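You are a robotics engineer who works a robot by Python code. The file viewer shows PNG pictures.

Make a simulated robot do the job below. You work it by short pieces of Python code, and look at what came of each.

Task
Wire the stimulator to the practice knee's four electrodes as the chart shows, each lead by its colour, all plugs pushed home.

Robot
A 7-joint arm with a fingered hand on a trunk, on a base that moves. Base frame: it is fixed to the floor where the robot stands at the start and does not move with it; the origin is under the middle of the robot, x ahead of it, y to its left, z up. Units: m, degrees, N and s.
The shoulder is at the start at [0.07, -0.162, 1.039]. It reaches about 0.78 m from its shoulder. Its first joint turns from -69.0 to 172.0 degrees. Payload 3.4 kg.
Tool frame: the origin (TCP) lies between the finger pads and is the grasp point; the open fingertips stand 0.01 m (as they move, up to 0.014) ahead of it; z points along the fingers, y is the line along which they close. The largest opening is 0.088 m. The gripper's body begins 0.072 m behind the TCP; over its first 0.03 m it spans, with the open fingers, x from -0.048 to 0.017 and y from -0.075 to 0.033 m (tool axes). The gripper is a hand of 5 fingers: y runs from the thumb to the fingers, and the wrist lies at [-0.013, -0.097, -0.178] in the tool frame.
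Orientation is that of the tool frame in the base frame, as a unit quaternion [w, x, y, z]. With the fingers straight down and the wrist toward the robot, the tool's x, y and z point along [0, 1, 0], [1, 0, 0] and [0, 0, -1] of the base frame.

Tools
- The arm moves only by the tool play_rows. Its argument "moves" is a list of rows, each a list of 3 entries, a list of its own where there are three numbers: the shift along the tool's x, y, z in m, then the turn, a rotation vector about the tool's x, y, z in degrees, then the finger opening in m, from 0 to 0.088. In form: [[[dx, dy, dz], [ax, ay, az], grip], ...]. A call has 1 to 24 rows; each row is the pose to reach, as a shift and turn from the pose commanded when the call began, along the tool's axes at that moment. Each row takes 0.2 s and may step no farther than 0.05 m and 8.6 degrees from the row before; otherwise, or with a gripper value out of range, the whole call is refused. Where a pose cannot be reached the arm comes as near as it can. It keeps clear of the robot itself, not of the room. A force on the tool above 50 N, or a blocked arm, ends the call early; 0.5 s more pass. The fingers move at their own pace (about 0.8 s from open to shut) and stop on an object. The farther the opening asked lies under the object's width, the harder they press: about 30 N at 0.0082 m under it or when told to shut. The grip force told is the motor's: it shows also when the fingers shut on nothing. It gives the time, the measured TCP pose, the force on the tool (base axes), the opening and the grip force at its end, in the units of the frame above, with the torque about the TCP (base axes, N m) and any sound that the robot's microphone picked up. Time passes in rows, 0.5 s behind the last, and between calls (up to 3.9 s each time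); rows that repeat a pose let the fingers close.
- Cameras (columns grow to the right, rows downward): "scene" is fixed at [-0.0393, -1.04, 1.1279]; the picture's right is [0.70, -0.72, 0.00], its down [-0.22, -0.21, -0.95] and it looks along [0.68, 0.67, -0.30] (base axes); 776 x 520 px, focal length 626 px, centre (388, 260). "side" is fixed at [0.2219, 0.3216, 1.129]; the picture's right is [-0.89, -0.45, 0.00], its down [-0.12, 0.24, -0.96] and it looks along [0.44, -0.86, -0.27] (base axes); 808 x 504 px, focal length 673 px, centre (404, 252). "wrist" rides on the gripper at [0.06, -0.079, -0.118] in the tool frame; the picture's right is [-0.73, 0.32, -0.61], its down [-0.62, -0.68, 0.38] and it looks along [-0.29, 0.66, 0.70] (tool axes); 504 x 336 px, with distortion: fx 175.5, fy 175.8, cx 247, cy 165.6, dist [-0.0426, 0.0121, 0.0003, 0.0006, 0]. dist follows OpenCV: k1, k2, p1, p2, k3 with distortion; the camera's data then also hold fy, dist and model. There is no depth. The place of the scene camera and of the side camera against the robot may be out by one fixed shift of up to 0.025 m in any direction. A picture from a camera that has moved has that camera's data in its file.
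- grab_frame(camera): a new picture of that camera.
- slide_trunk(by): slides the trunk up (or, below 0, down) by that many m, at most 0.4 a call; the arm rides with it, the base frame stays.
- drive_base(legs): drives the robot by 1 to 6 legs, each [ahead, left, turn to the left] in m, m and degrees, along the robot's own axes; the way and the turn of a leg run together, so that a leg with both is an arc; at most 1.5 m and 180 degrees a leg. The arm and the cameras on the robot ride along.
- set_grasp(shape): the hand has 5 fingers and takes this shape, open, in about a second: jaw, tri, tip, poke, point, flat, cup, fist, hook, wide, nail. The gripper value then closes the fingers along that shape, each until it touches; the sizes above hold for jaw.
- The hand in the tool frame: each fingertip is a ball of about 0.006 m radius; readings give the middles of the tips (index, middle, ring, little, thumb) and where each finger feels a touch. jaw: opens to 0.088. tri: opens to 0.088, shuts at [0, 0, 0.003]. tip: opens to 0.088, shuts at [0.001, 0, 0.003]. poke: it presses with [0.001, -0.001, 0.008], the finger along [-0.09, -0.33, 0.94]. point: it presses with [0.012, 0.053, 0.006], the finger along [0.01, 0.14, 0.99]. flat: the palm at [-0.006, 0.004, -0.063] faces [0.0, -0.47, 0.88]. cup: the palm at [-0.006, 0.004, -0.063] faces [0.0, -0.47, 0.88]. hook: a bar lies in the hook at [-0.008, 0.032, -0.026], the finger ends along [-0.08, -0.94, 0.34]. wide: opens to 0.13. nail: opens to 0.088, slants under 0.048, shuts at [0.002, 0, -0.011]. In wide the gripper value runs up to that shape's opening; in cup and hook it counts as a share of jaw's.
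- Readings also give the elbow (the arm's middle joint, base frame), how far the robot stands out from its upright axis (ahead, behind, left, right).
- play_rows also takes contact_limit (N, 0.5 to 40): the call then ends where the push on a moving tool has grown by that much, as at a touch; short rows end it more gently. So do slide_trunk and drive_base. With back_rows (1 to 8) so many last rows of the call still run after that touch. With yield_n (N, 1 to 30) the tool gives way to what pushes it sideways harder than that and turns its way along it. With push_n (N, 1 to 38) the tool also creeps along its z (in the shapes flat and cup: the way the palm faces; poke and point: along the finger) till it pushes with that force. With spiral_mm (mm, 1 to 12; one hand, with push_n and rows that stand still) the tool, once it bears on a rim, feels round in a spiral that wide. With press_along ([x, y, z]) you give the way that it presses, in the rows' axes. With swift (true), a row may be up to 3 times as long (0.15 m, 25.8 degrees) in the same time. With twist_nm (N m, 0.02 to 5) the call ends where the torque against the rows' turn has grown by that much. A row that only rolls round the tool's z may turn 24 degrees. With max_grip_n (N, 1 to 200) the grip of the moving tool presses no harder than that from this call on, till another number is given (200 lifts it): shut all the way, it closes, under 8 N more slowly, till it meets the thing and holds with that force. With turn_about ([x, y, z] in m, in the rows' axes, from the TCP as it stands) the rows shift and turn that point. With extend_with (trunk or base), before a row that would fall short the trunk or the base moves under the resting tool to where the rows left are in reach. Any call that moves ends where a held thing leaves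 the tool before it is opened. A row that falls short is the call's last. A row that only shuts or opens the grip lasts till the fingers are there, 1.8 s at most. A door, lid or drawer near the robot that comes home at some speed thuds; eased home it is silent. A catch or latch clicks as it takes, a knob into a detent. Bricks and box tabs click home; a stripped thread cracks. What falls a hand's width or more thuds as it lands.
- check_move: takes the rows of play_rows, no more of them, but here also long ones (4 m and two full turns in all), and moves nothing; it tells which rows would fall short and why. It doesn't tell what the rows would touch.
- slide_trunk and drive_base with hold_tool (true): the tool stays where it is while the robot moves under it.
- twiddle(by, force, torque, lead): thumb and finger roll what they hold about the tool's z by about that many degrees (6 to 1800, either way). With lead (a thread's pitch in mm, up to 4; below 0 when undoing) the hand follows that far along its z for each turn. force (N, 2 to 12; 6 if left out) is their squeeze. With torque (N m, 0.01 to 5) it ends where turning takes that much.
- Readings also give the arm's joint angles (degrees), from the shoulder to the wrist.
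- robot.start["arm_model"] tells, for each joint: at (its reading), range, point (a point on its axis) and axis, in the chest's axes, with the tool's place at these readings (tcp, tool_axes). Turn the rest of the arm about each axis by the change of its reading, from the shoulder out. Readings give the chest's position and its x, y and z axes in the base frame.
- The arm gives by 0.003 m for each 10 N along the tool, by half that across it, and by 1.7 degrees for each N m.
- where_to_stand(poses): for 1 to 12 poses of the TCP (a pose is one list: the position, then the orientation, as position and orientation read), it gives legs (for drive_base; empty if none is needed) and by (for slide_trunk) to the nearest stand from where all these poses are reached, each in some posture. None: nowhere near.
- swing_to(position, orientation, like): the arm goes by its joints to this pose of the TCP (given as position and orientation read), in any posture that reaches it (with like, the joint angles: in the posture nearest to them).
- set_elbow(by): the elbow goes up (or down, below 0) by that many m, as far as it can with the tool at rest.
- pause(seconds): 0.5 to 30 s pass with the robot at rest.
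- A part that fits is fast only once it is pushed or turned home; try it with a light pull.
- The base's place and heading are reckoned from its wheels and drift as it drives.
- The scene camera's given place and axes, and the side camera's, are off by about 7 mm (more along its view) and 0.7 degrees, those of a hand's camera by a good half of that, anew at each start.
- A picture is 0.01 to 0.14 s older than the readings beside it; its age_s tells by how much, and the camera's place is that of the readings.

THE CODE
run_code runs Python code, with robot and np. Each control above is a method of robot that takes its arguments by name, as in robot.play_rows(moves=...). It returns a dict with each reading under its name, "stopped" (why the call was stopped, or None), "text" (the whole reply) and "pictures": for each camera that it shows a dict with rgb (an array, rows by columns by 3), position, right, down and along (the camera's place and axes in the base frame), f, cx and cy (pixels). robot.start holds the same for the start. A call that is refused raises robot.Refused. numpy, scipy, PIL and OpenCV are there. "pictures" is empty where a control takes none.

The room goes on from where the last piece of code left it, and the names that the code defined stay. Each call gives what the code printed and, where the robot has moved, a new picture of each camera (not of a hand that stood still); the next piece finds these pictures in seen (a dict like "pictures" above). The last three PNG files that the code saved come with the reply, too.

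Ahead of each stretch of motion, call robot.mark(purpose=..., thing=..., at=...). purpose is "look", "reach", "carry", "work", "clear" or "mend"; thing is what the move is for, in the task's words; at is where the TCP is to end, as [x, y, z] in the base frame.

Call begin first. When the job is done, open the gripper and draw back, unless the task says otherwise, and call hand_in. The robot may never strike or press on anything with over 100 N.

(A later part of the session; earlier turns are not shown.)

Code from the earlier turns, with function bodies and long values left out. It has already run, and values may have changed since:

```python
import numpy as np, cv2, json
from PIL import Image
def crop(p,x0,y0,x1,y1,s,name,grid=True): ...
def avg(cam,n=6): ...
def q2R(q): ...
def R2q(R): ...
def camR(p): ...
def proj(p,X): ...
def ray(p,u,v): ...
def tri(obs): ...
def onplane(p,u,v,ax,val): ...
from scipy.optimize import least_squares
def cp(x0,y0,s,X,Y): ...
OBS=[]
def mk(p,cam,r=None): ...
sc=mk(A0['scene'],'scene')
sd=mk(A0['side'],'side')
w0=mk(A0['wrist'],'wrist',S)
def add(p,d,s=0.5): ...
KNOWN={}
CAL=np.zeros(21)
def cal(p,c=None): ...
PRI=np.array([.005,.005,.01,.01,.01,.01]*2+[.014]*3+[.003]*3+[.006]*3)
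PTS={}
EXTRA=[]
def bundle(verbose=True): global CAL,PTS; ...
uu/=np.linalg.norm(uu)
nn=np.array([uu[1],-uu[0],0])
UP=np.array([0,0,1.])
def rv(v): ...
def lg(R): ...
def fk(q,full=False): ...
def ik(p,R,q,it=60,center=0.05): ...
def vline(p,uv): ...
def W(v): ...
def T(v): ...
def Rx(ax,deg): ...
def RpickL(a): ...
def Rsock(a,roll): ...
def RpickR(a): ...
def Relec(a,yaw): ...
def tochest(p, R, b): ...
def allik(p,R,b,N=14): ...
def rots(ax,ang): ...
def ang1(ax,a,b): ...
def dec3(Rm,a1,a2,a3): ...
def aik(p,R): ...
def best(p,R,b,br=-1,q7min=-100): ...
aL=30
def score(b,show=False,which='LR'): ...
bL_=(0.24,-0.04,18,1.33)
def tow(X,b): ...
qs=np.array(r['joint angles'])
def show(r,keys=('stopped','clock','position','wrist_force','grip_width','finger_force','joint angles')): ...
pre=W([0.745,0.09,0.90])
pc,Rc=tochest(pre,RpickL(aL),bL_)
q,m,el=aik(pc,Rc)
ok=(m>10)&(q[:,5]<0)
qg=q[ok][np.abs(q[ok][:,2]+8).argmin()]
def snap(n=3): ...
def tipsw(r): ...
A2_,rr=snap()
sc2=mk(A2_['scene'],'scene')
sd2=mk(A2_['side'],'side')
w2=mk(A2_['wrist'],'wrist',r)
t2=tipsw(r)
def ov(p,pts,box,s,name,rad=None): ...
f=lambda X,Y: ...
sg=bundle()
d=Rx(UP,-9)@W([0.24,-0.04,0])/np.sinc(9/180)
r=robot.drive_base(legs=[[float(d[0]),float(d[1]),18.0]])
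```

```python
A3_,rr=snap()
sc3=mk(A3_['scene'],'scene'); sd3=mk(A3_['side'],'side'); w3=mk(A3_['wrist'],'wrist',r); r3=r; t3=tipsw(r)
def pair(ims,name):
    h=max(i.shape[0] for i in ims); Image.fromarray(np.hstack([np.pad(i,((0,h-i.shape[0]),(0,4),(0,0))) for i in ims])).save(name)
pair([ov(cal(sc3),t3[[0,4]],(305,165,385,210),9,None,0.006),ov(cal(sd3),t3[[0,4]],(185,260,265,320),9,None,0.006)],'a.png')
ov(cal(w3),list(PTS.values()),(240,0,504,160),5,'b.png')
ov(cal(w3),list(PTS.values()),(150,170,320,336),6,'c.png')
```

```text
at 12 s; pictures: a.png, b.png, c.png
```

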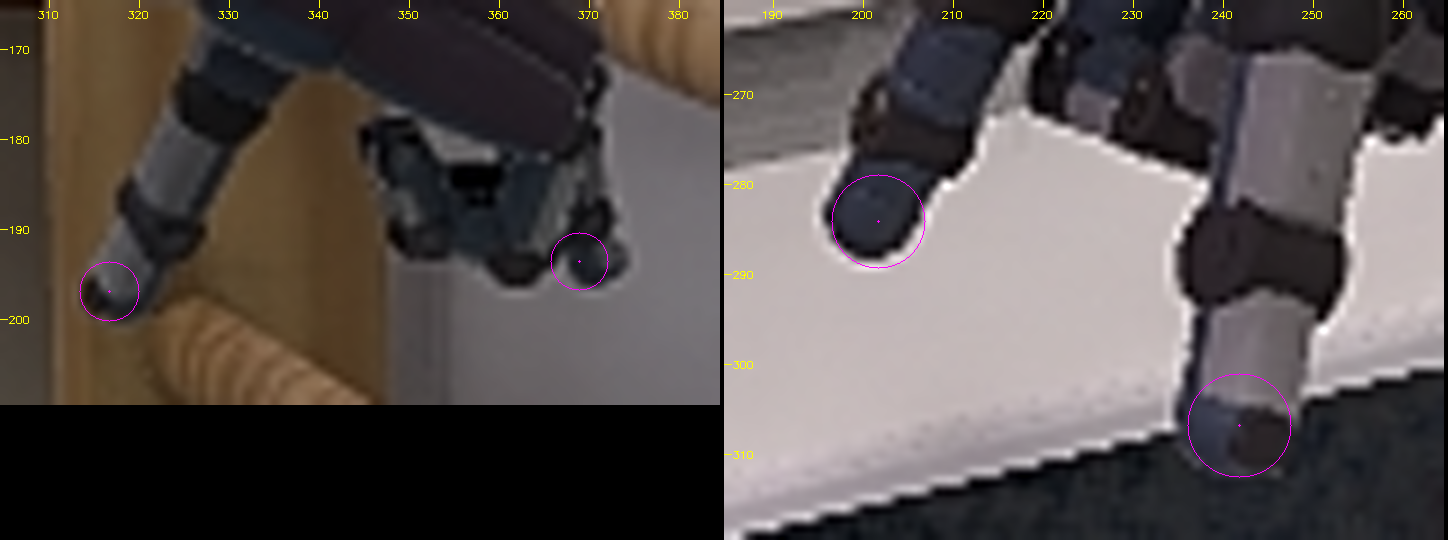

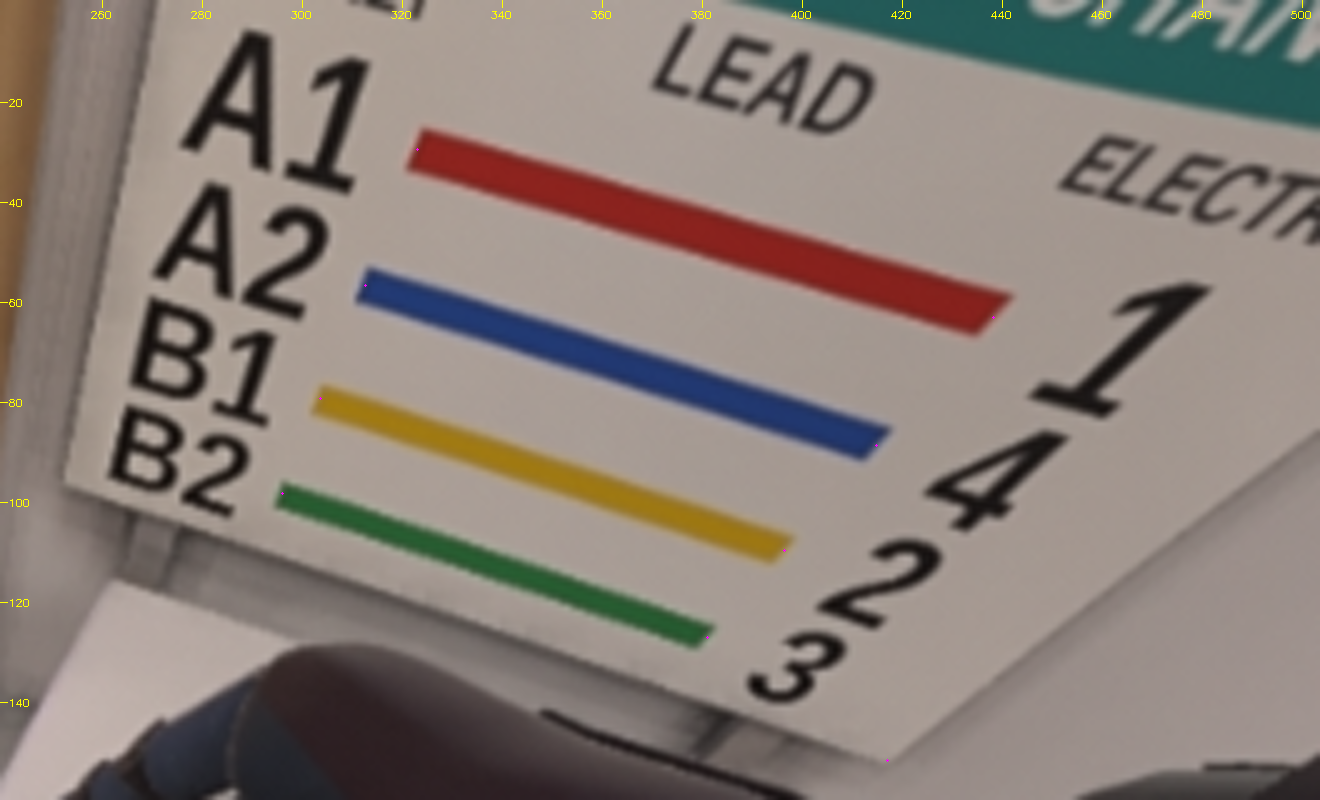

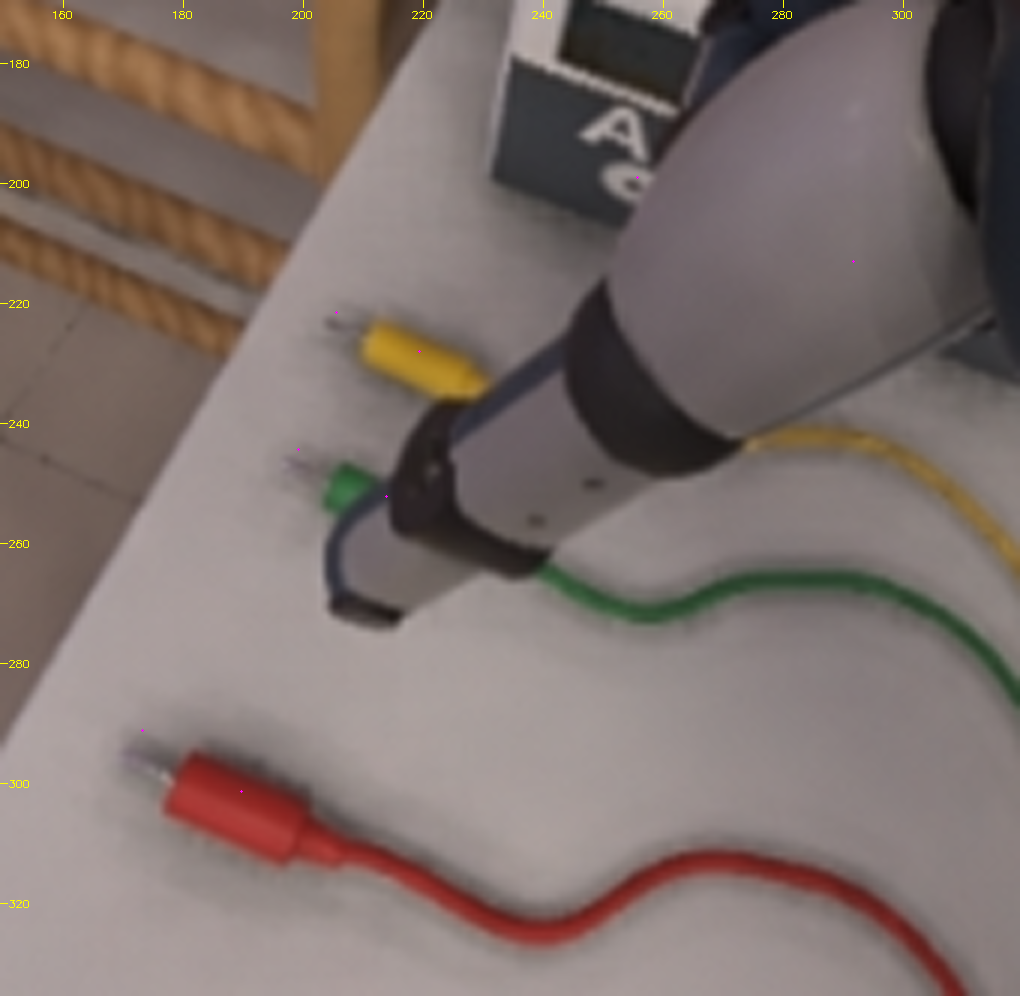

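```python
for w in(w0,w2,w3): print(w['tR'].T@(w['position']-w['tp']),(camR(w)@w['tR']).ravel())
w0['ep']=0;w2['ep']=0
OLDK=set(KNOWN)
f=lambda X,Y:cp(240,0,5,X,Y)
add(w3,dict(rl=f(415,149),rr=f(995,316),bl=f(362,285),br=f(879,445),yl=f(317,399),yr=f(783,551),gl=f(278,495),gr=f(706,638),cbr=f(887,762)),0.4)
f=lambda X,Y:cp(150,170,6,X,Y)
add(w3,dict(A1=f(634,186),yLt=f(332,323),gLt=f(293,462),rLt=f(130,757),rLc=f(238,809),yLc=f(415,360)),0.6)
KNOWN['fi3']=t3[0];KNOWN['ft3']=t3[4]
add(sc,dict(fi3=cp(305,165,9,591,260),ft3=cp(305,165,9,116,293)),0.7)
add(sd,dict(fi3=cp(185,260,9,872-724,212),ft3=cp(185,260,9,1236-724,424)),0.7)
EP=np.zeros(4); PIV=np.array([0.7,-0.3,0.8])
DW={}
def epT(e): 
    R=rv([0,0,e[3]]); return R,PIV+e[:3]-R@PIV
def cal2(p,c,e,dw):
    q=cal(p,c)
    if p['cam']=='wrist':
        M=camR(q); pos=q['position']
        if dw is not None:
            R=rv(dw[3:]); pos=p['tp']+R@(pos-p['tp'])+dw[:3]; M=M@R.T
        if p.get('ep',1)==0:
            R,t=epT(e); pos=R@pos+t; M=M@R.T
        q['position']=pos; q['right'],q['down'],q['along']=M
    return q
def bundle(verbose=True):
    global CAL,PTS,EP
    from collections import Counter
    cnt=Counter(n for n,_,_,_ in OBS)
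    names=[n for n in cnt if cnt[n]>1 and n not in KNOWN]
    X0=[PTS[n] if n in PTS else tri([(cal(p),uv) for m,p,uv,s in OBS if m==n])[0] for n in names]
    pics={}
    for o in OBS:
        if o[0] in names or o[0] in KNOWN: pics.setdefault(id(o[1]),[]).append(o)
    wid=[k for k,L in pics.items() if L[0][1]['cam']=='wrist']; n0=25+6*len(wid)
    def res(x,det=False):
        c=x[:21]; e=x[21:25]; dw=dict(zip(wid,x[25:n0].reshape(-1,6))); P=dict(zip(names,x[n0:].reshape(-1,3)))
        R,t=epT(e)
        for k,v in KNOWN.items(): P[k]=R@v+t if k in OLDK else v
        r=[c/PRI,e/np.array([.005,.005,.0005,.005]),(x[25:n0].reshape(-1,6)/np.array([.0004]*3+[.0015]*3)).ravel()]; D=[]
        for k,L in pics.items():
            er=proj(cal2(L[0][1],c,e,dw.get(k)),[P[o[0]] for o in L])-np.array([o[2] for o in L])
            r.append((er/np.array([o[3] for o in L])[:,None]).ravel())
            if det: D+=[(o[0],o[1]['cam'],ee) for o,ee in zip(L,er)]
        for fn in EXTRA: r.append(np.atleast_1d(fn(P)))
        return D if det else np.concatenate(r)
    s=least_squares(res,np.r_[CAL,EP,np.ravel([DW.get(k,np.zeros(6)) for k in wid]),np.ravel(X0)],loss='soft_l1',f_scale=2,x_scale=0.01,max_nfev=25)
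    CAL=s.x[:21]; EP=s.x[21:25]; DW.update(zip(wid,s.x[25:n0].reshape(-1,6))); PTS=dict(zip(names,s.x[n0:].reshape(-1,3)))
    sg=np.sqrt(np.diag(np.linalg.inv(s.jac.T@s.jac)))
    if verbose:
        print('cost',s.cost,len(s.fun)-len(s.x),'wrist',CAL[15:],'EP',EP); print(s.x[25:n0].reshape(-1,6))
        for n,c,e in res(s.x,True):
            if np.linalg.norm(e)>1.0: print(n,c,e)
    return dict(zip(names,sg[n0:].reshape(-1,3)))
sg=bundle()
for n in('A1','A2','B1','B2','E1','E2','E3','E4','yLc','yLt','gLc','gLt','rLc','rLt','bLc','bLt','yRc'): print(n,T(PTS[n]),sg[n])
```

```text
[ 0.0584 -0.0802 -0.117 ] [-0.7258  0.3214 -0.6083 -0.6234 -0.6814  0.3837 -0.291   0.6576  0.6949]
[ 0.0588 -0.0789 -0.1183] [-0.7257  0.3229 -0.6075 -0.624  -0.6808  0.3835 -0.2898  0.6573  0.6956]
[ 0.0581 -0.0798 -0.1181] [-0.7249  0.3253 -0.6073 -0.626  -0.6789  0.3836 -0.2874  0.6582  0.6958]
cost 27.674361589768647 216 wrist [-0.0006  0.0024 -0.0013  0.0033  0.0021  0.0013] EP [-0.0019  0.0006  0.0003  0.0035]
[[ 0.0003  0.      0.0002 -0.0005 -0.0002  0.0009]
 [-0.0004  0.0002 -0.0001  0.0003  0.0003 -0.0003]
 [ 0.0002  0.     -0.0001  0.0005 -0.0001 -0.0004]]
ft0 scene [-1.3615  0.1135]
ft0 wrist [ 1.0271 -1.1321]
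A1 [0.8307 0.0744 0.7749] [0.0007 0.0006 0.0007]
A2 [0.8309 0.01   0.775 ] [0.0007 0.0007 0.0007]
B1 [ 0.8312 -0.0542  0.7749] [0.0008 0.0007 0.0007]
B2 [ 0.8311 -0.1184  0.775 ] [0.0009 0.0008 0.0007]
E1 [ 0.8838 -0.2658  0.8781] [0.0011 0.001  0.0008]
E2 [ 0.9338 -0.2661  0.8782] [0.0012 0.001  0.0008]
E3 [ 0.8839 -0.4369  0.8781] [0.0015 0.0012 0.0008]
E4 [ 0.9339 -0.4371  0.8782] [0.0015 0.0012 0.0009]
yLc [0.7719 0.113  0.7457] [0.0009 0.0007 0.0007]
yLt [0.7733 0.1389 0.7441] [0.001  0.0009 0.001 ]
gLc [0.7351 0.1049 0.7456] [0.0009 0.0008 0.0007]
gLt [0.7372 0.1307 0.7436] [0.0009 0.0008 0.001 ]
rLc [0.6706 0.1073 0.7456] [0.0007 0.0007 0.0007]
rLt [0.6711 0.1332 0.7438] [0.0008 0.0008 0.0009]
bLc [0.6034 0.0881 0.7457] [0.0008 0.0009 0.0007]
bLt [0.6041 0.1136 0.7441] [0.001 0.001 0.001]
yRc [ 0.7622 -0.4733  0.7457] [0.0017 0.0015 0.0008]
at 12 s; pictures: none, as the robot has not moved
```

```python
class St: pass
C=St(); C.p=np.array(r['position']); C.R=q2R(r['orientation']); C.g=0.088; C.r=r
def path(wps,step=0.035,dang=7.5,nmin=2,ease=True):
    # wps: list of (p,R,g); corners are rounded by smoothing
    P=[(C.p,C.R,C.g)]+list(wps); D=[]
    for (p0,R0,g0),(p1,R1,g1) in zip(P[:-1],P[1:]):
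        w=lg(R0.T@R1); c=max(np.linalg.norm(p1-p0)/step,np.degrees(np.linalg.norm(w))/dang,1e-3)
        D.append((c,p0,p1,R0,w,g0,g1))
    cum=np.r_[0,np.cumsum([d[0] for d in D])]; tot=cum[-1]
    n=max(nmin,int(np.ceil(tot+(1.5 if ease else 0))))
    v=np.ones(n)
    if ease and n>=4: v[0]=0.55; v[-1]=0.3; v[-2]=0.7
    s=np.cumsum(v)/v.sum()*tot; out=[]
    for x in s:
        i=min(np.searchsorted(cum,x-1e-9)-1,len(D)-1); i=max(i,0); c,p0,p1,R0,w,g0,g1=D[i]; t=min(1,(x-cum[i])/c)
        out.append((p0+(p1-p0)*t,R0@rv(w*t),g0+(g1-g0)*t))
    return out
def torows(poses): return [[[float(x) for x in C.R.T@(p-C.p)],[float(x) for x in np.degrees(lg(C.R.T@R))],float(g)] for p,R,g in poses]
def chk(poses):
    t=robot.check_move(moves=torows(poses[-24:] if len(poses)<=24 else poses[1::2]))['text']; print(len(poses),t); return t
def play(poses,quiet=False,**kw):
    for i in range(0,len(poses),24):
        ch=poses[i:i+24]; r=robot.play_rows(moves=torows(ch),**kw); C.r=r; C.g=ch[-1][2]
        pm,Rm=np.array(r['position']),q2R(r['orientation'])
        err=pm-ch[-1][0]; ea=np.degrees(lg(Rm@ch[-1][1].T))
        if r['stopped'] or 'push_n' in kw or 'yield_n' in kw or np.linalg.norm(err)>0.006: C.p,C.R=pm,Rm
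        else: C.p,C.R=ch[-1][0],ch[-1][1]
        if not quiet: print('t',r['clock'],'stop',r['stopped'],'pos',T(pm),'err',T(err),T(ea).round(2),'F',T(r['wrist_force']).round(1),'w',r['grip_width'],'gf',r['finger_force'],'q',r['joint angles'])
        if r['stopped']: break
    return r
def mark(pu,th,at): robot.mark(purpose=pu,thing=th,at=[float(v) for v in at])
PIN=np.array([0.0005,0,0.0027])   # pinch point in tool
Rg=RpickL(aL); pg=PTS['yLc']+0.001*uu-Rg@PIN
mark('reach','yellow lead, stimulator-end plug',pg)
ps_=path([(pg+0.06*UP-0.004*nn,Rg,0.024),(pg+0.018*UP,Rg,0.022)])
chk(ps_)
r=play(ps_); print(r['text'])
```

```text
6 every row is in reach
fingertips at the last pose, as now bent (base frame): [[0.797, -0.223, 0.764], [0.738, -0.228, 0.795], [0.729, -0.241, 0.796], [0.724, -0.25, 0.794], [0.706, -0.185, 0.765]]
t 13.3 stop None pos [0.7715 0.1128 0.7655] err [-0.0004  0.0005 -0.0003] [-0.09 -0.15  0.3 ] F [-0.2  0.1 -0.2] w 0.0217 gf 0.0 q [5.6, 18.2, -12.7, 65.0, -0.6, -23.6, 71.0]
clock: 13.3
position: [0.7525, -0.204, 0.7655]
orientation: [-0.141, 0.806, 0.532, 0.216]
wrist_force: [-0.1, 0.2, -0.2]
wrist_torque: [0.0, -0.01, 0.0]
grip_width: 0.0217
finger_force: 0.0
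shape: tip
fingertips: [[0.0011, 0.0086, 0.0008], [-0.007, -0.0031, -0.0402], [-0.021, -0.0059, -0.0473], [-0.031, -0.0066, -0.0532], [0.0012, -0.0103, -0.0002]]
joint angles: [5.6, 18.2, -12.7, 65.0, -0.6, -23.6, 71.0]
elbow: [0.402, -0.3307, 1.0356]
joints allow a turn about the tool's z of: [100.0, -60.0]
trunk travel left (down, up): [-0.815, 0.125]
robot x, y, heading: [0.2044, -0.1314, 18.1]
stands out: [0.522, 0.261, 0.261, 0.316]
chest position: [0.2046, -0.1349, 1.328]
chest axes: [[0.9506, 0.3105, -0.0002], [-0.3105, 0.9506, 0.0016], [0.0007, -0.0015, 1.0]]
at 13 s; pictures: scene, wrist, side
```

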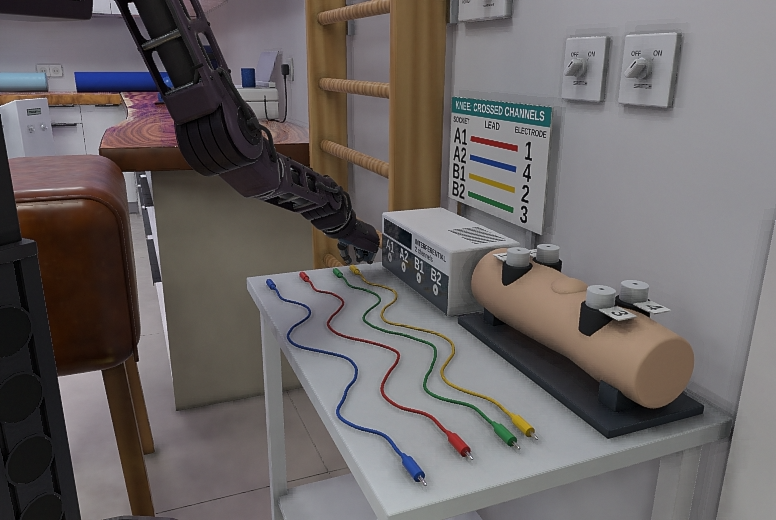

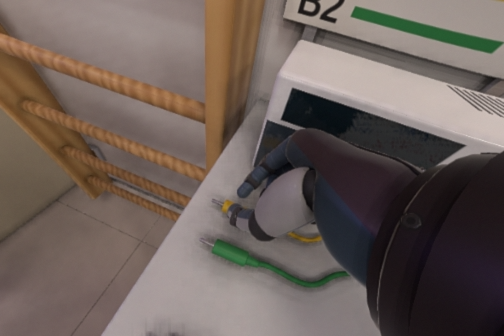

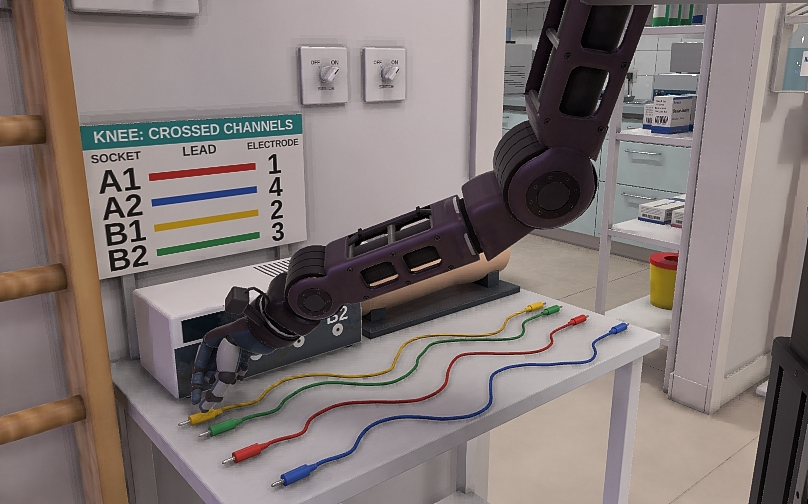

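```python
def look(n=3):
    o={c:avg(c,n) for c in('scene','side','wrist')}
    return mk(o['scene'],'scene'),mk(o['side'],'side'),mk(o['wrist'],'wrist',C.r)
def around(p,X,hw,hh,s,pts=(),rad=None):
    q=cal(p); u,v=proj(q,X)[0]; H,Wd=p['rgb'].shape[:2]
    x0=int(np.clip(round(u)-hw,0,Wd-2*hw)); y0=int(np.clip(round(v)-hh,0,H-2*hh))
    print(p['cam'],'box',(x0,y0),'s',s)
    return ov(q,pts,(x0,y0,x0+2*hw,y0+2*hh),s,None,rad)
def save(im,n): Image.fromarray(im).save(n)
a,b,w=look(); t=tipsw(C.r)
save(around(w,t[0],45,40,12,t[[0,4]],0.006),'a.png')
save(around(b,t[0],45,40,12,t[[0,4]],0.006),'b.png')
save(around(a,t[0],35,25,12,t[[0,4]],0.006),'c.png')
```

```text
wrist box (198, 152) s 12
side box (151, 359) s 12
scene box (322, 234) s 12
at 13 s; pictures: a.png, b.png, c.png
```

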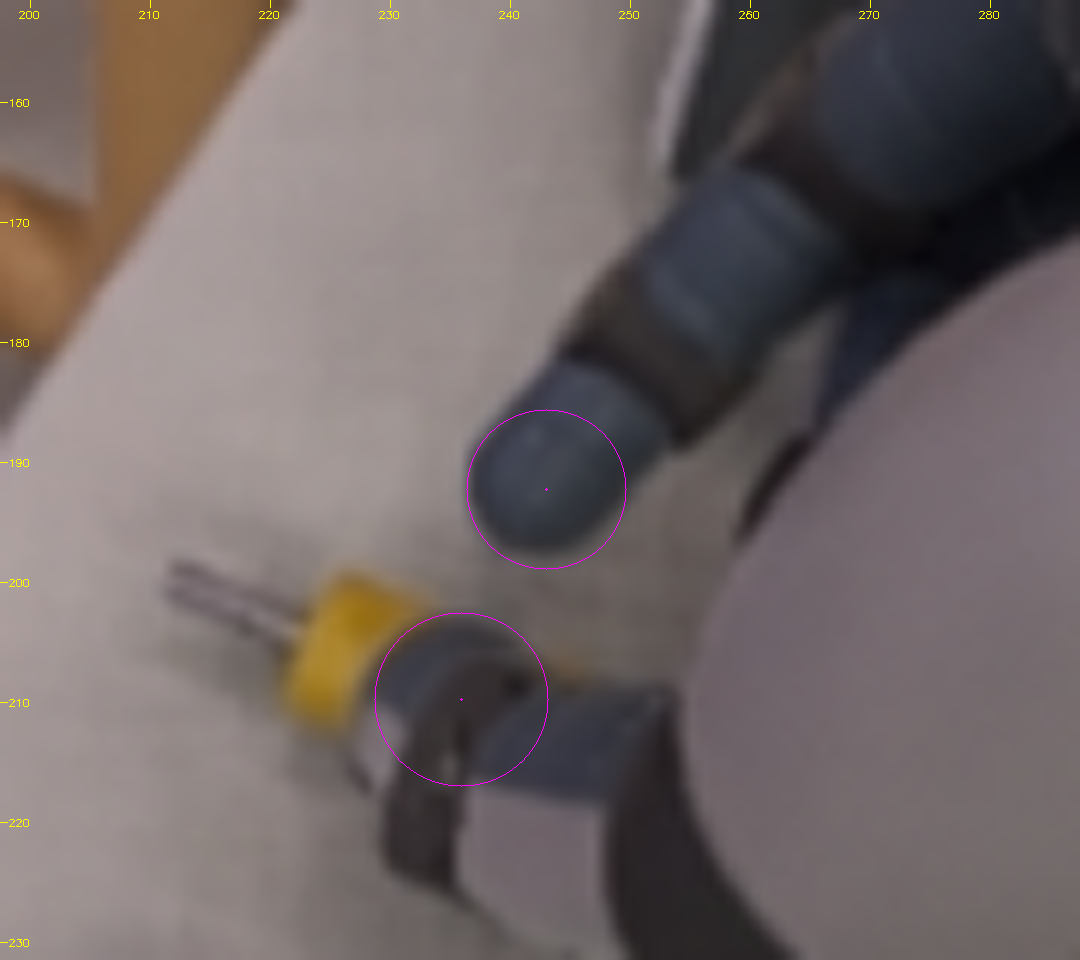

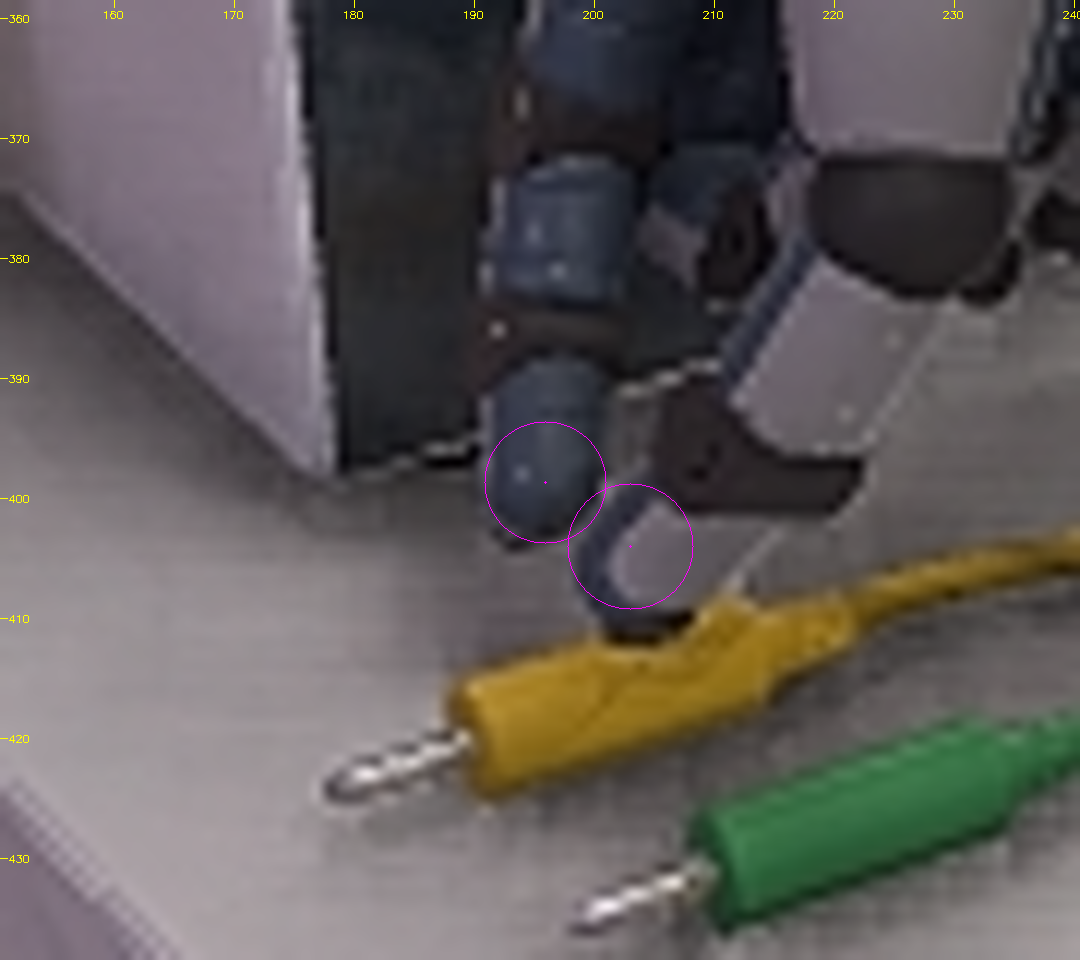

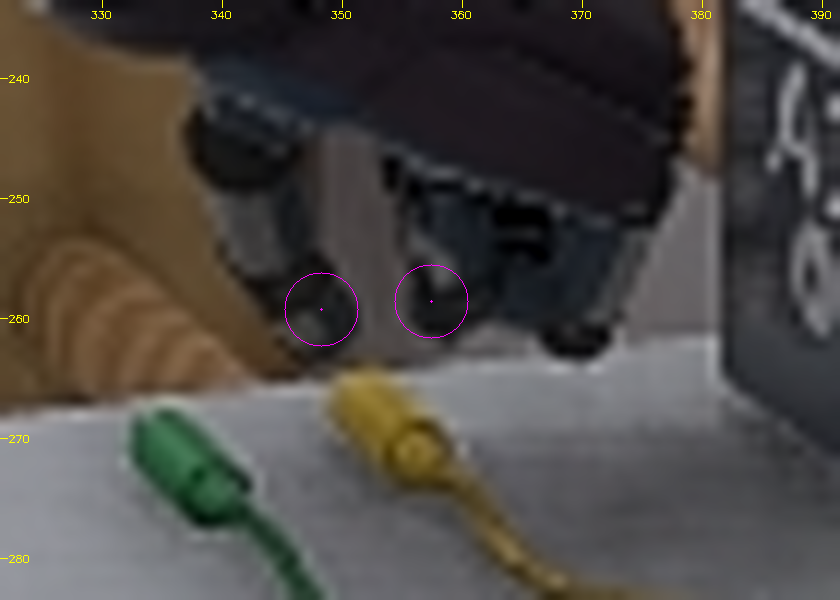

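```python
r=play(path([(pg+0.014*UP,Rg,0.034)],nmin=1)); print(r['fingertips'])
```

```text
t 14.2 stop None pos [0.7719 0.1115 0.7612] err [ 0.0001 -0.0008 -0.0006] [-0.1  -0.1   0.15] F [ 0.4 -0.1 -0.1] w 0.0336 gf 0.1 q [6.1, 17.8, -12.7, 63.2, -0.9, -22.5, 71.0]
[[-0.0003, 0.023, 0.003], [-0.0068, -0.0023, -0.0384], [-0.0212, -0.0063, -0.0469], [-0.0315, -0.0068, -0.0525], [0.0001, -0.0234, 0.0028]]
at 14 s; pictures: scene, wrist, side
```

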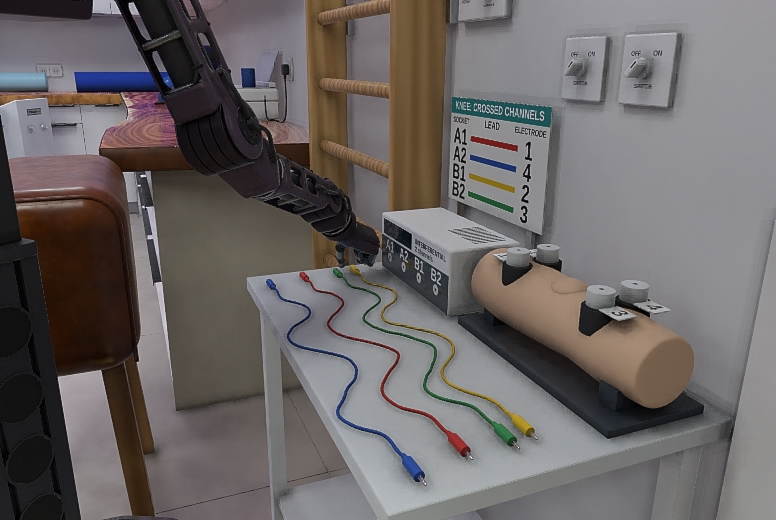

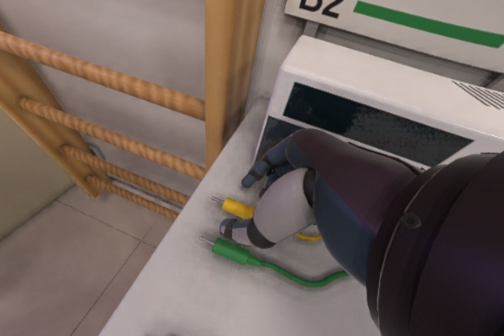

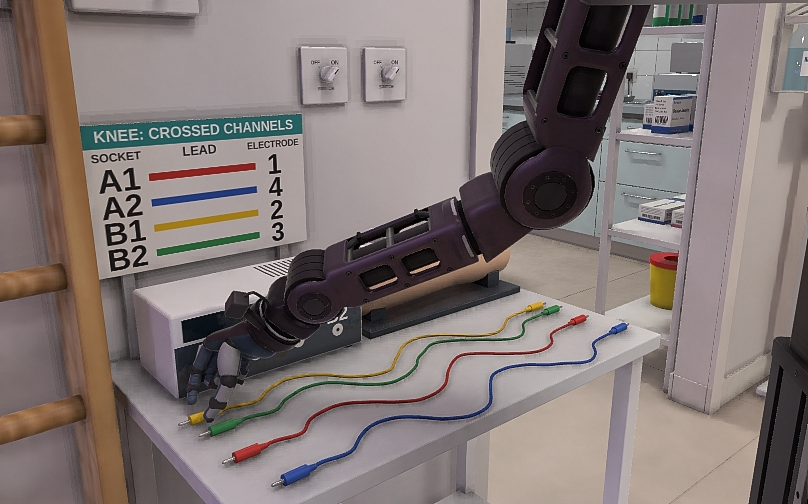

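```python
r=play([(pg+0.008*UP,Rg,0.029),(pg+0.003*UP,Rg,0.029),(pg+0.0005*UP,Rg,0.029),(pg-0.001*UP,Rg,0.029)],contact_limit=2.0); print(r['text']); print([T(x) for x in tipsw(r)])
a,b,w=look(); t=tipsw(C.r)
pair([around(w,t[0],35,35,10,t[[0,4]],0.006),around(b,t[0],35,35,10,t[[0,4]],0.006)],'a.png')
```

```text
t 15.6 stop stopped in row 4: the force on the tool changed by as much as was asked; the commanded pose now lies on the row's line, as far along as the tool got pos [0.7717 0.1119 0.7491] err [-0.0001 -0.0003  0.0023] [-0.12  0.01  0.34] F [0.5 0.6 0.7] w 0.0306 gf 0.0 q [7.5, 16.9, -12.6, 58.6, -1.4, -19.3, 70.7]
clock: 15.6
position: [0.7524, -0.2049, 0.7491]
orientation: [-0.142, 0.806, 0.532, 0.215]
wrist_force: [0.7, 0.4, 0.7]
wrist_torque: [0.02, 0.02, -0.03]
grip_width: 0.0306
finger_force: 0.0
shape: tip
fingertips: [[0.0009, 0.0198, 0.0032], [-0.0068, -0.0033, -0.0402], [-0.0214, -0.0069, -0.0461], [-0.0315, -0.0068, -0.0525], [0.0, -0.0212, 0.0016]]
touch: [-, -, -, -, [-0.0044, -0.0229, 0.0085]]
joint angles: [7.5, 16.9, -12.6, 58.6, -1.4, -19.3, 70.7]
elbow: [0.4095, -0.3221, 1.0361]
joints allow a turn about the tool's z of: [90.0, -50.0]
trunk travel left (down, up): [-0.815, 0.125]
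robot x, y, heading: [0.2044, -0.1314, 18.1]
stands out: [0.528, 0.261, 0.261, 0.313]
chest position: [0.2047, -0.1349, 1.3279]
chest axes: [[0.9506, 0.3105, -0.0002], [-0.3105, 0.9506, 0.0016], [0.0007, -0.0014, 1.0]]
stopped in row 4: the force on the tool changed by as much as was asked; the commanded pose now lies on the row's line, as far along as the tool got
[array([0.7915, 0.1144, 0.7468]), array([0.7686, 0.086 , 0.7806]), array([0.7651, 0.0704, 0.7784]), array([0.7653, 0.0584, 0.7789]), array([0.7505, 0.1126, 0.7477])]
wrist box (211, 150) s 10
side box (158, 374) s 10
at 16 s; pictures: scene, wrist, side, a.png
```

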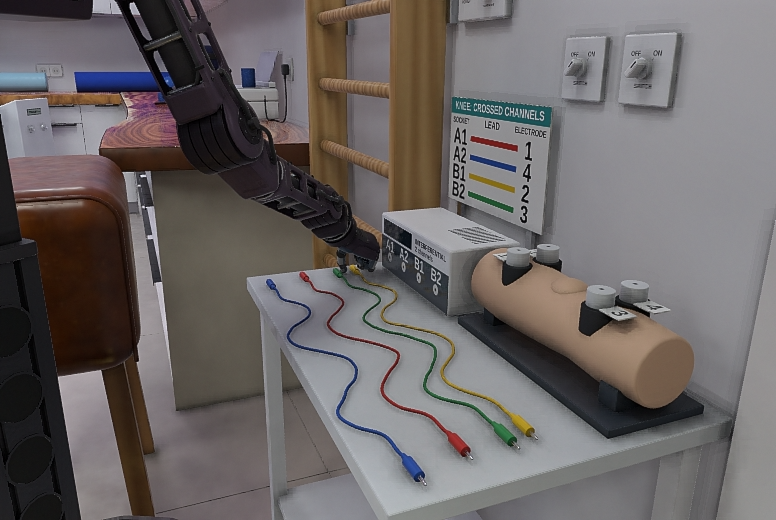

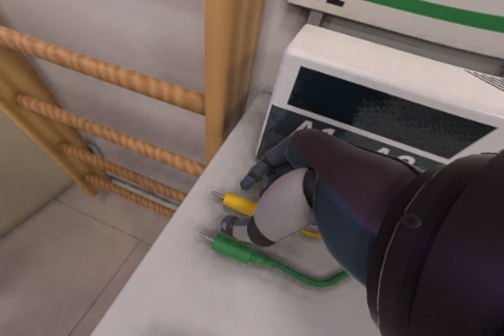

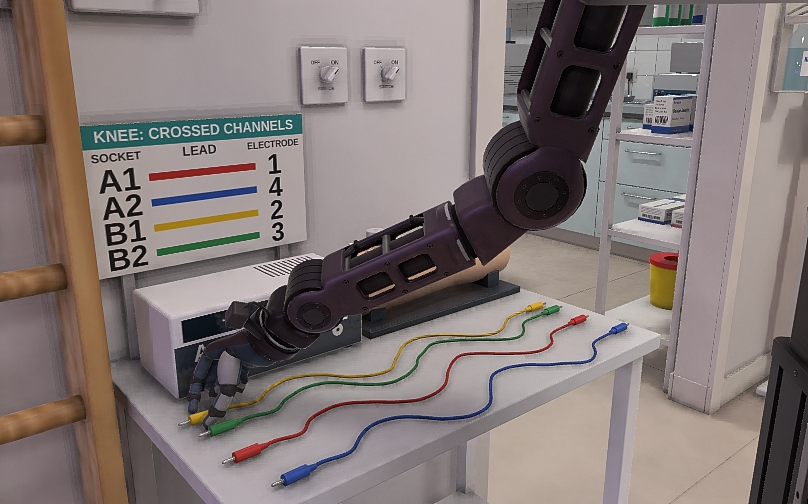

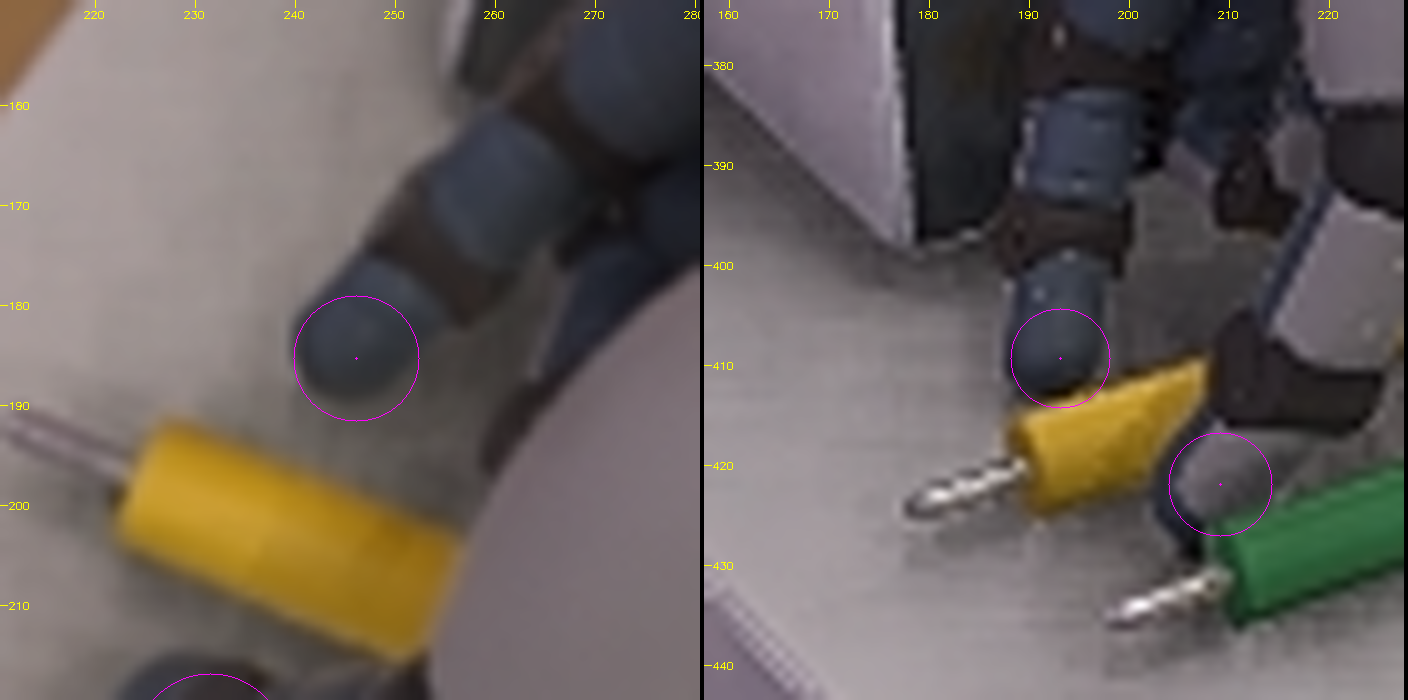

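```python
p0=C.p+0.0003*UP
r=play([(p0,Rg,0.0)]); print(r['fingertips'],r.get('touch'))
a,b,w=look(); t=tipsw(C.r)
pair([around(w,t[0],35,35,10,t[[0,4]],0.006),around(b,t[0],35,35,10,t[[0,4]],0.006)],'a.png')
```

```text
t 16.3 stop None pos [0.7713 0.1116 0.7495] err [-0.0004 -0.0003  0.0001] [ 0.01 -0.03 -0.36] F [0.1 0.8 0.7] w 0.0204 gf 0.1 q [7.2, 16.5, -11.9, 59.1, -2.1, -19.8, 70.9]
[[0.0008, 0.0159, 0.0027], [-0.0068, -0.0033, -0.0402], [-0.0214, -0.0069, -0.0461], [-0.0315, -0.0068, -0.0525], [-0.0002, -0.0142, 0.0022]] None
wrist box (210, 154) s 10
side box (160, 375) s 10
at 17 s; pictures: scene, wrist, side, a.png
```

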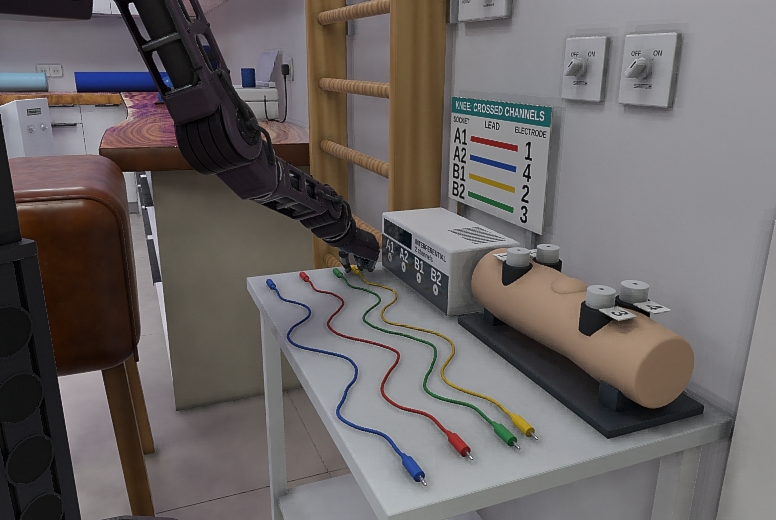

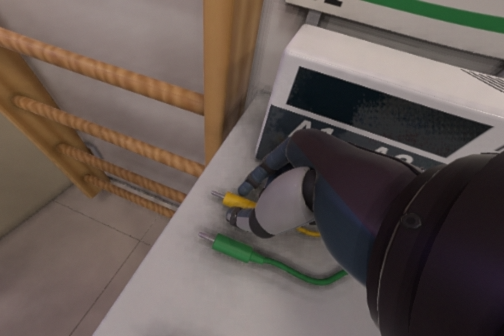

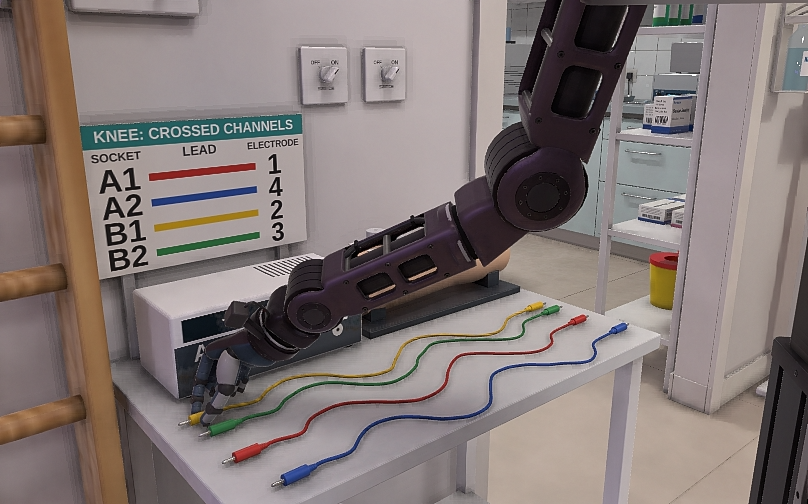

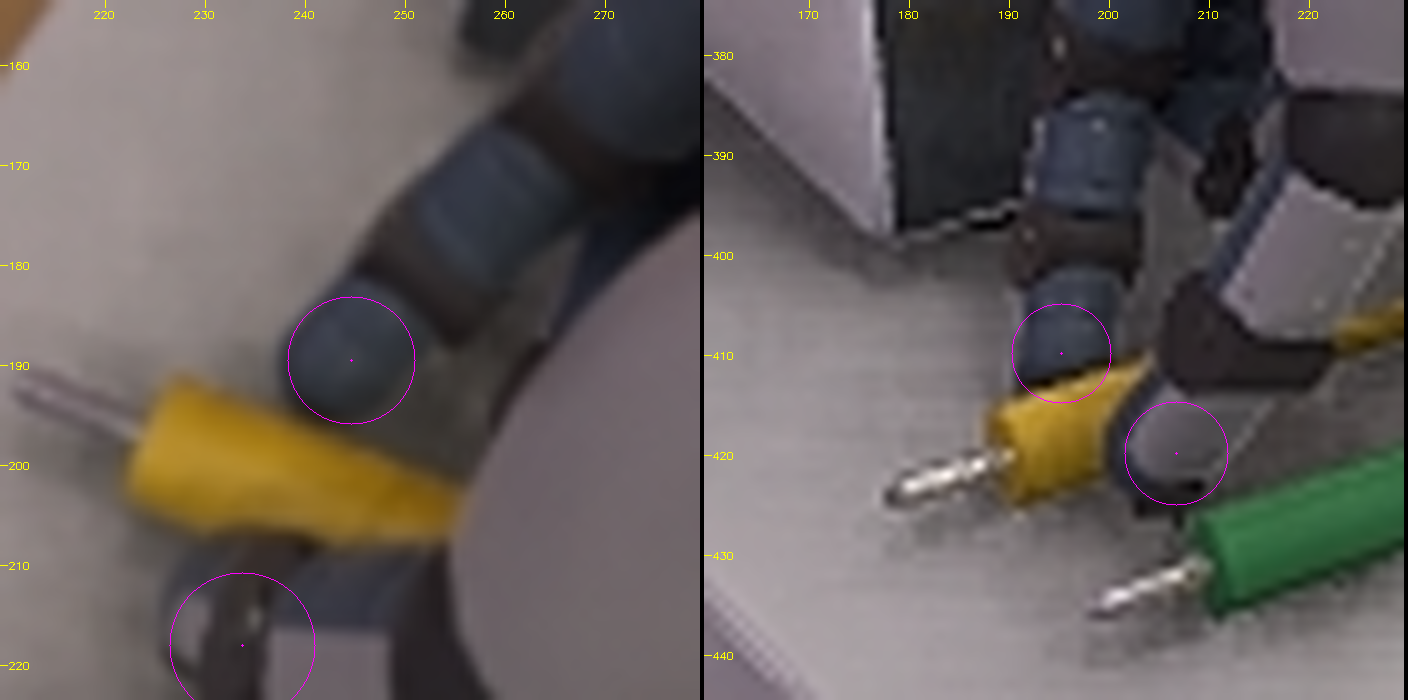

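```python
r=play([(C.p,C.R,0.0)]); print(r['fingertips'],r.get('touch'))
a,b,w=look(); t=tipsw(C.r)
pair([around(w,t[0],35,35,10,t[[0,4]],0.006),around(b,t[0],35,35,10,t[[0,4]],0.006)],'a.png')
```

```text
t 17.4 stop None pos [0.771  0.1124 0.7515] err [-0.0007  0.0004  0.0021] [ 0.1  -0.09 -0.38] F [ 0.1  0.  -0.5] w 0.0085 gf 29.5 q [7.2, 16.4, -11.8, 59.0, -2.2, -19.7, 70.9]
[[0.0009, 0.01, 0.0022], [-0.0064, -0.0024, -0.0432], [-0.0206, -0.0063, -0.0489], [-0.0296, -0.0071, -0.0534], [0.0005, -0.0069, 0.0003]] [[0.0006, 0.0078, 0.0025], None, None, None, [0.0, -0.0039, 0.0021]]
wrist box (207, 157) s 10
side box (162, 375) s 10
at 17 s; pictures: scene, wrist, side, a.png
```

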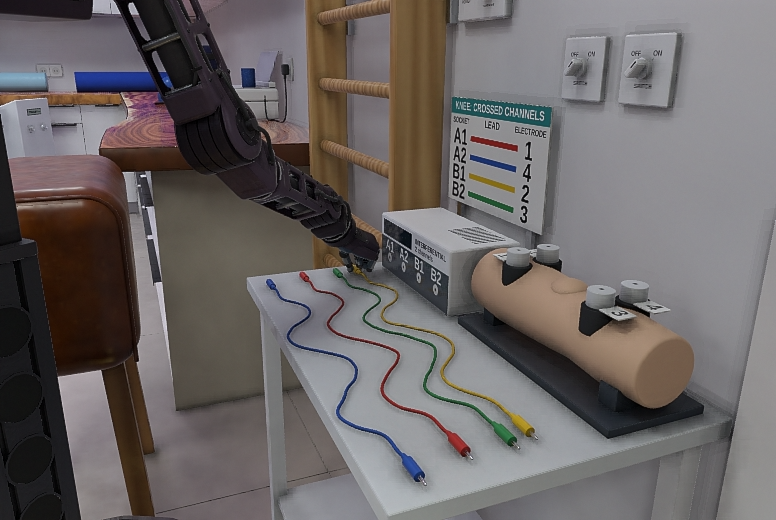

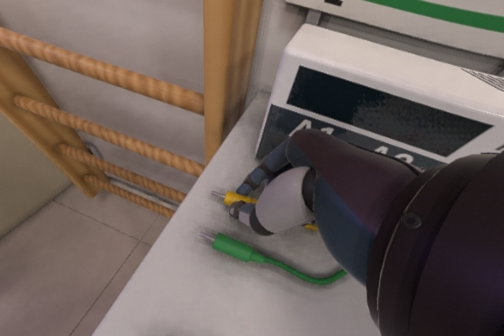

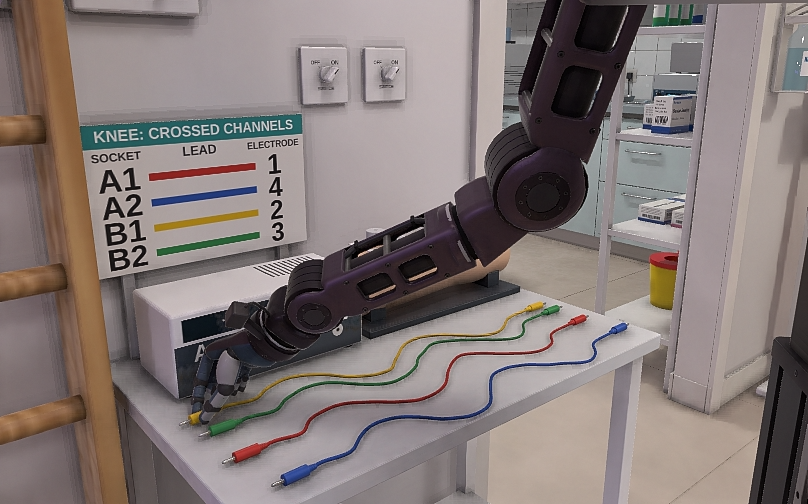

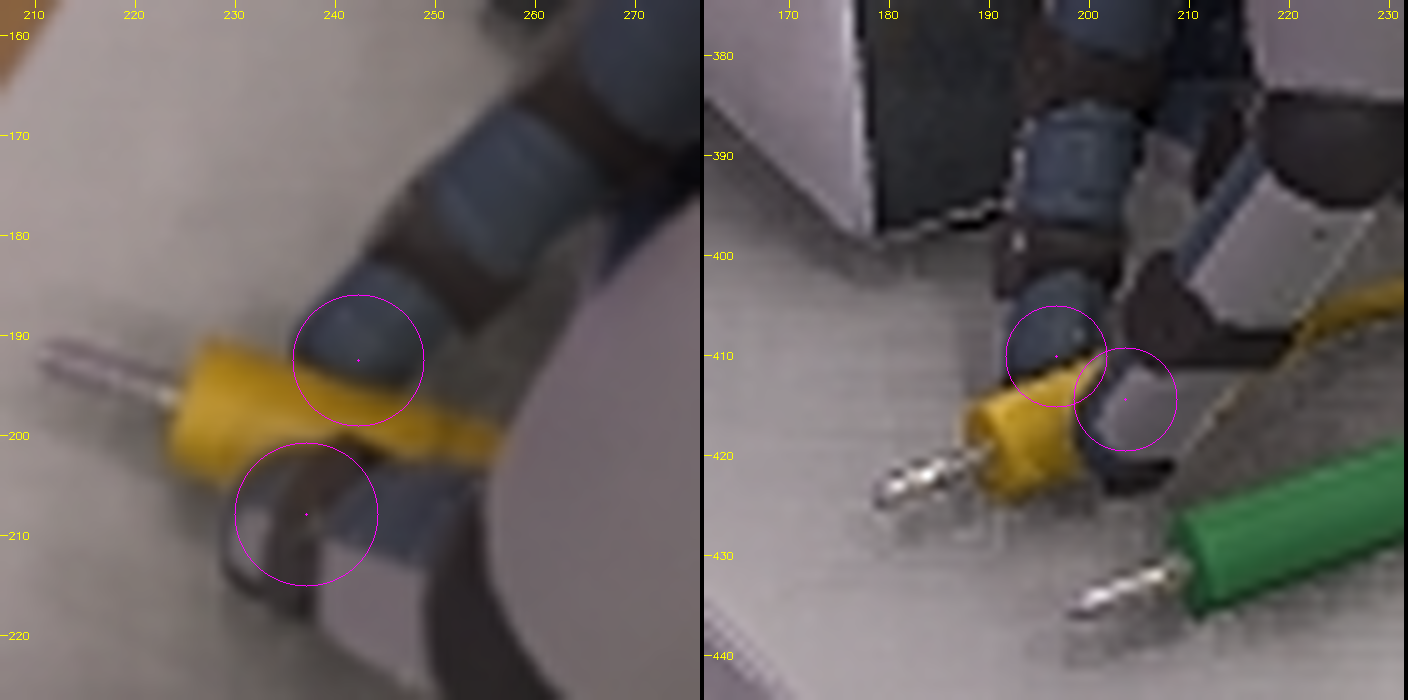

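```python
def slerp(R0,R1,t): return R0@rv(lg(R0.T@R1)*t)
def bez(P,n=40):
    from math import comb
    P=np.array(P); k=len(P)-1
    return [sum(comb(k,i)*t**i*(1-t)**(k-i)*P[i] for i in range(k+1)) for t in np.linspace(0,1,n+1)[1:]]
def sstep(t,a=0,b=1): 
    x=np.clip((t-a)/(b-a),0,1); return x
def curve(ctrl,R1,g=None,a=0.08,b=0.92,ga=0,gb=1,Rf=None,**kw):
    pts=bez([C.p]+list(ctrl)); g0=C.g; g=g0 if g is None else g; n=len(pts)
    Rf=Rf or (lambda s: slerp(C.R,R1,s))
    return path([(p,Rf(sstep((i+1)/n,a,b)),g0+(g-g0)*sstep((i+1)/n,ga,gb)) for i,p in enumerate(pts)],**kw)
HP=np.array([0.0003,0.0015,0.003])  # plug axis at the pinch, tool frame (first guess)
Rs=Rsock(aL,35); ph=PTS['B1']-(0.027+0.010)*nn-Rs@HP
ps_=curve([C.p+0.08*UP,ph-0.05*nn+0.05*UP+0.02*uu,ph],Rs)
chk(ps_)
for p,R,g in ps_: print(T(p),T(R[:,2]).round(2))
```

```text
16 every row is in reach
fingertips at the last pose, as now bent (base frame): [[0.703, -0.373, 0.771], [0.671, -0.37, 0.808], [0.659, -0.361, 0.808], [0.65, -0.356, 0.809], [0.706, -0.36, 0.782]]
[0.7712 0.1094 0.7666] [ 0.    0.5  -0.87]
[0.7702 0.1036 0.779 ] [ 0.03  0.53 -0.85]
[0.7689 0.0956 0.7887] [ 0.06  0.55 -0.83]
[0.7675 0.0856 0.7968] [ 0.09  0.57 -0.81]
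[0.7661 0.0739 0.8031] [ 0.13  0.59 -0.8 ]
[0.7648 0.0609 0.8078] [ 0.17  0.6  -0.78]
[0.7638 0.0469 0.811 ] [ 0.21  0.61 -0.77]
[0.7633 0.0325 0.8126] [ 0.25  0.61 -0.75]
[0.7633 0.0179 0.8127] [ 0.29  0.6  -0.74]
[0.7642 0.0036 0.8114] [ 0.33  0.6  -0.73]
[ 0.766  -0.01    0.8087] [ 0.37  0.58 -0.72]
[ 0.7689 -0.0226  0.8046] [ 0.41  0.56 -0.72]
[ 0.773  -0.0339  0.7993] [ 0.45  0.54 -0.71]
[ 0.7785 -0.0432  0.7927] [ 0.48  0.51 -0.71]
[ 0.786  -0.0508  0.7844] [ 0.5   0.5  -0.71]
[ 0.7924 -0.0543  0.7778] [ 0.5   0.5  -0.71]
at 17 s; pictures: scene, wrist, side
```

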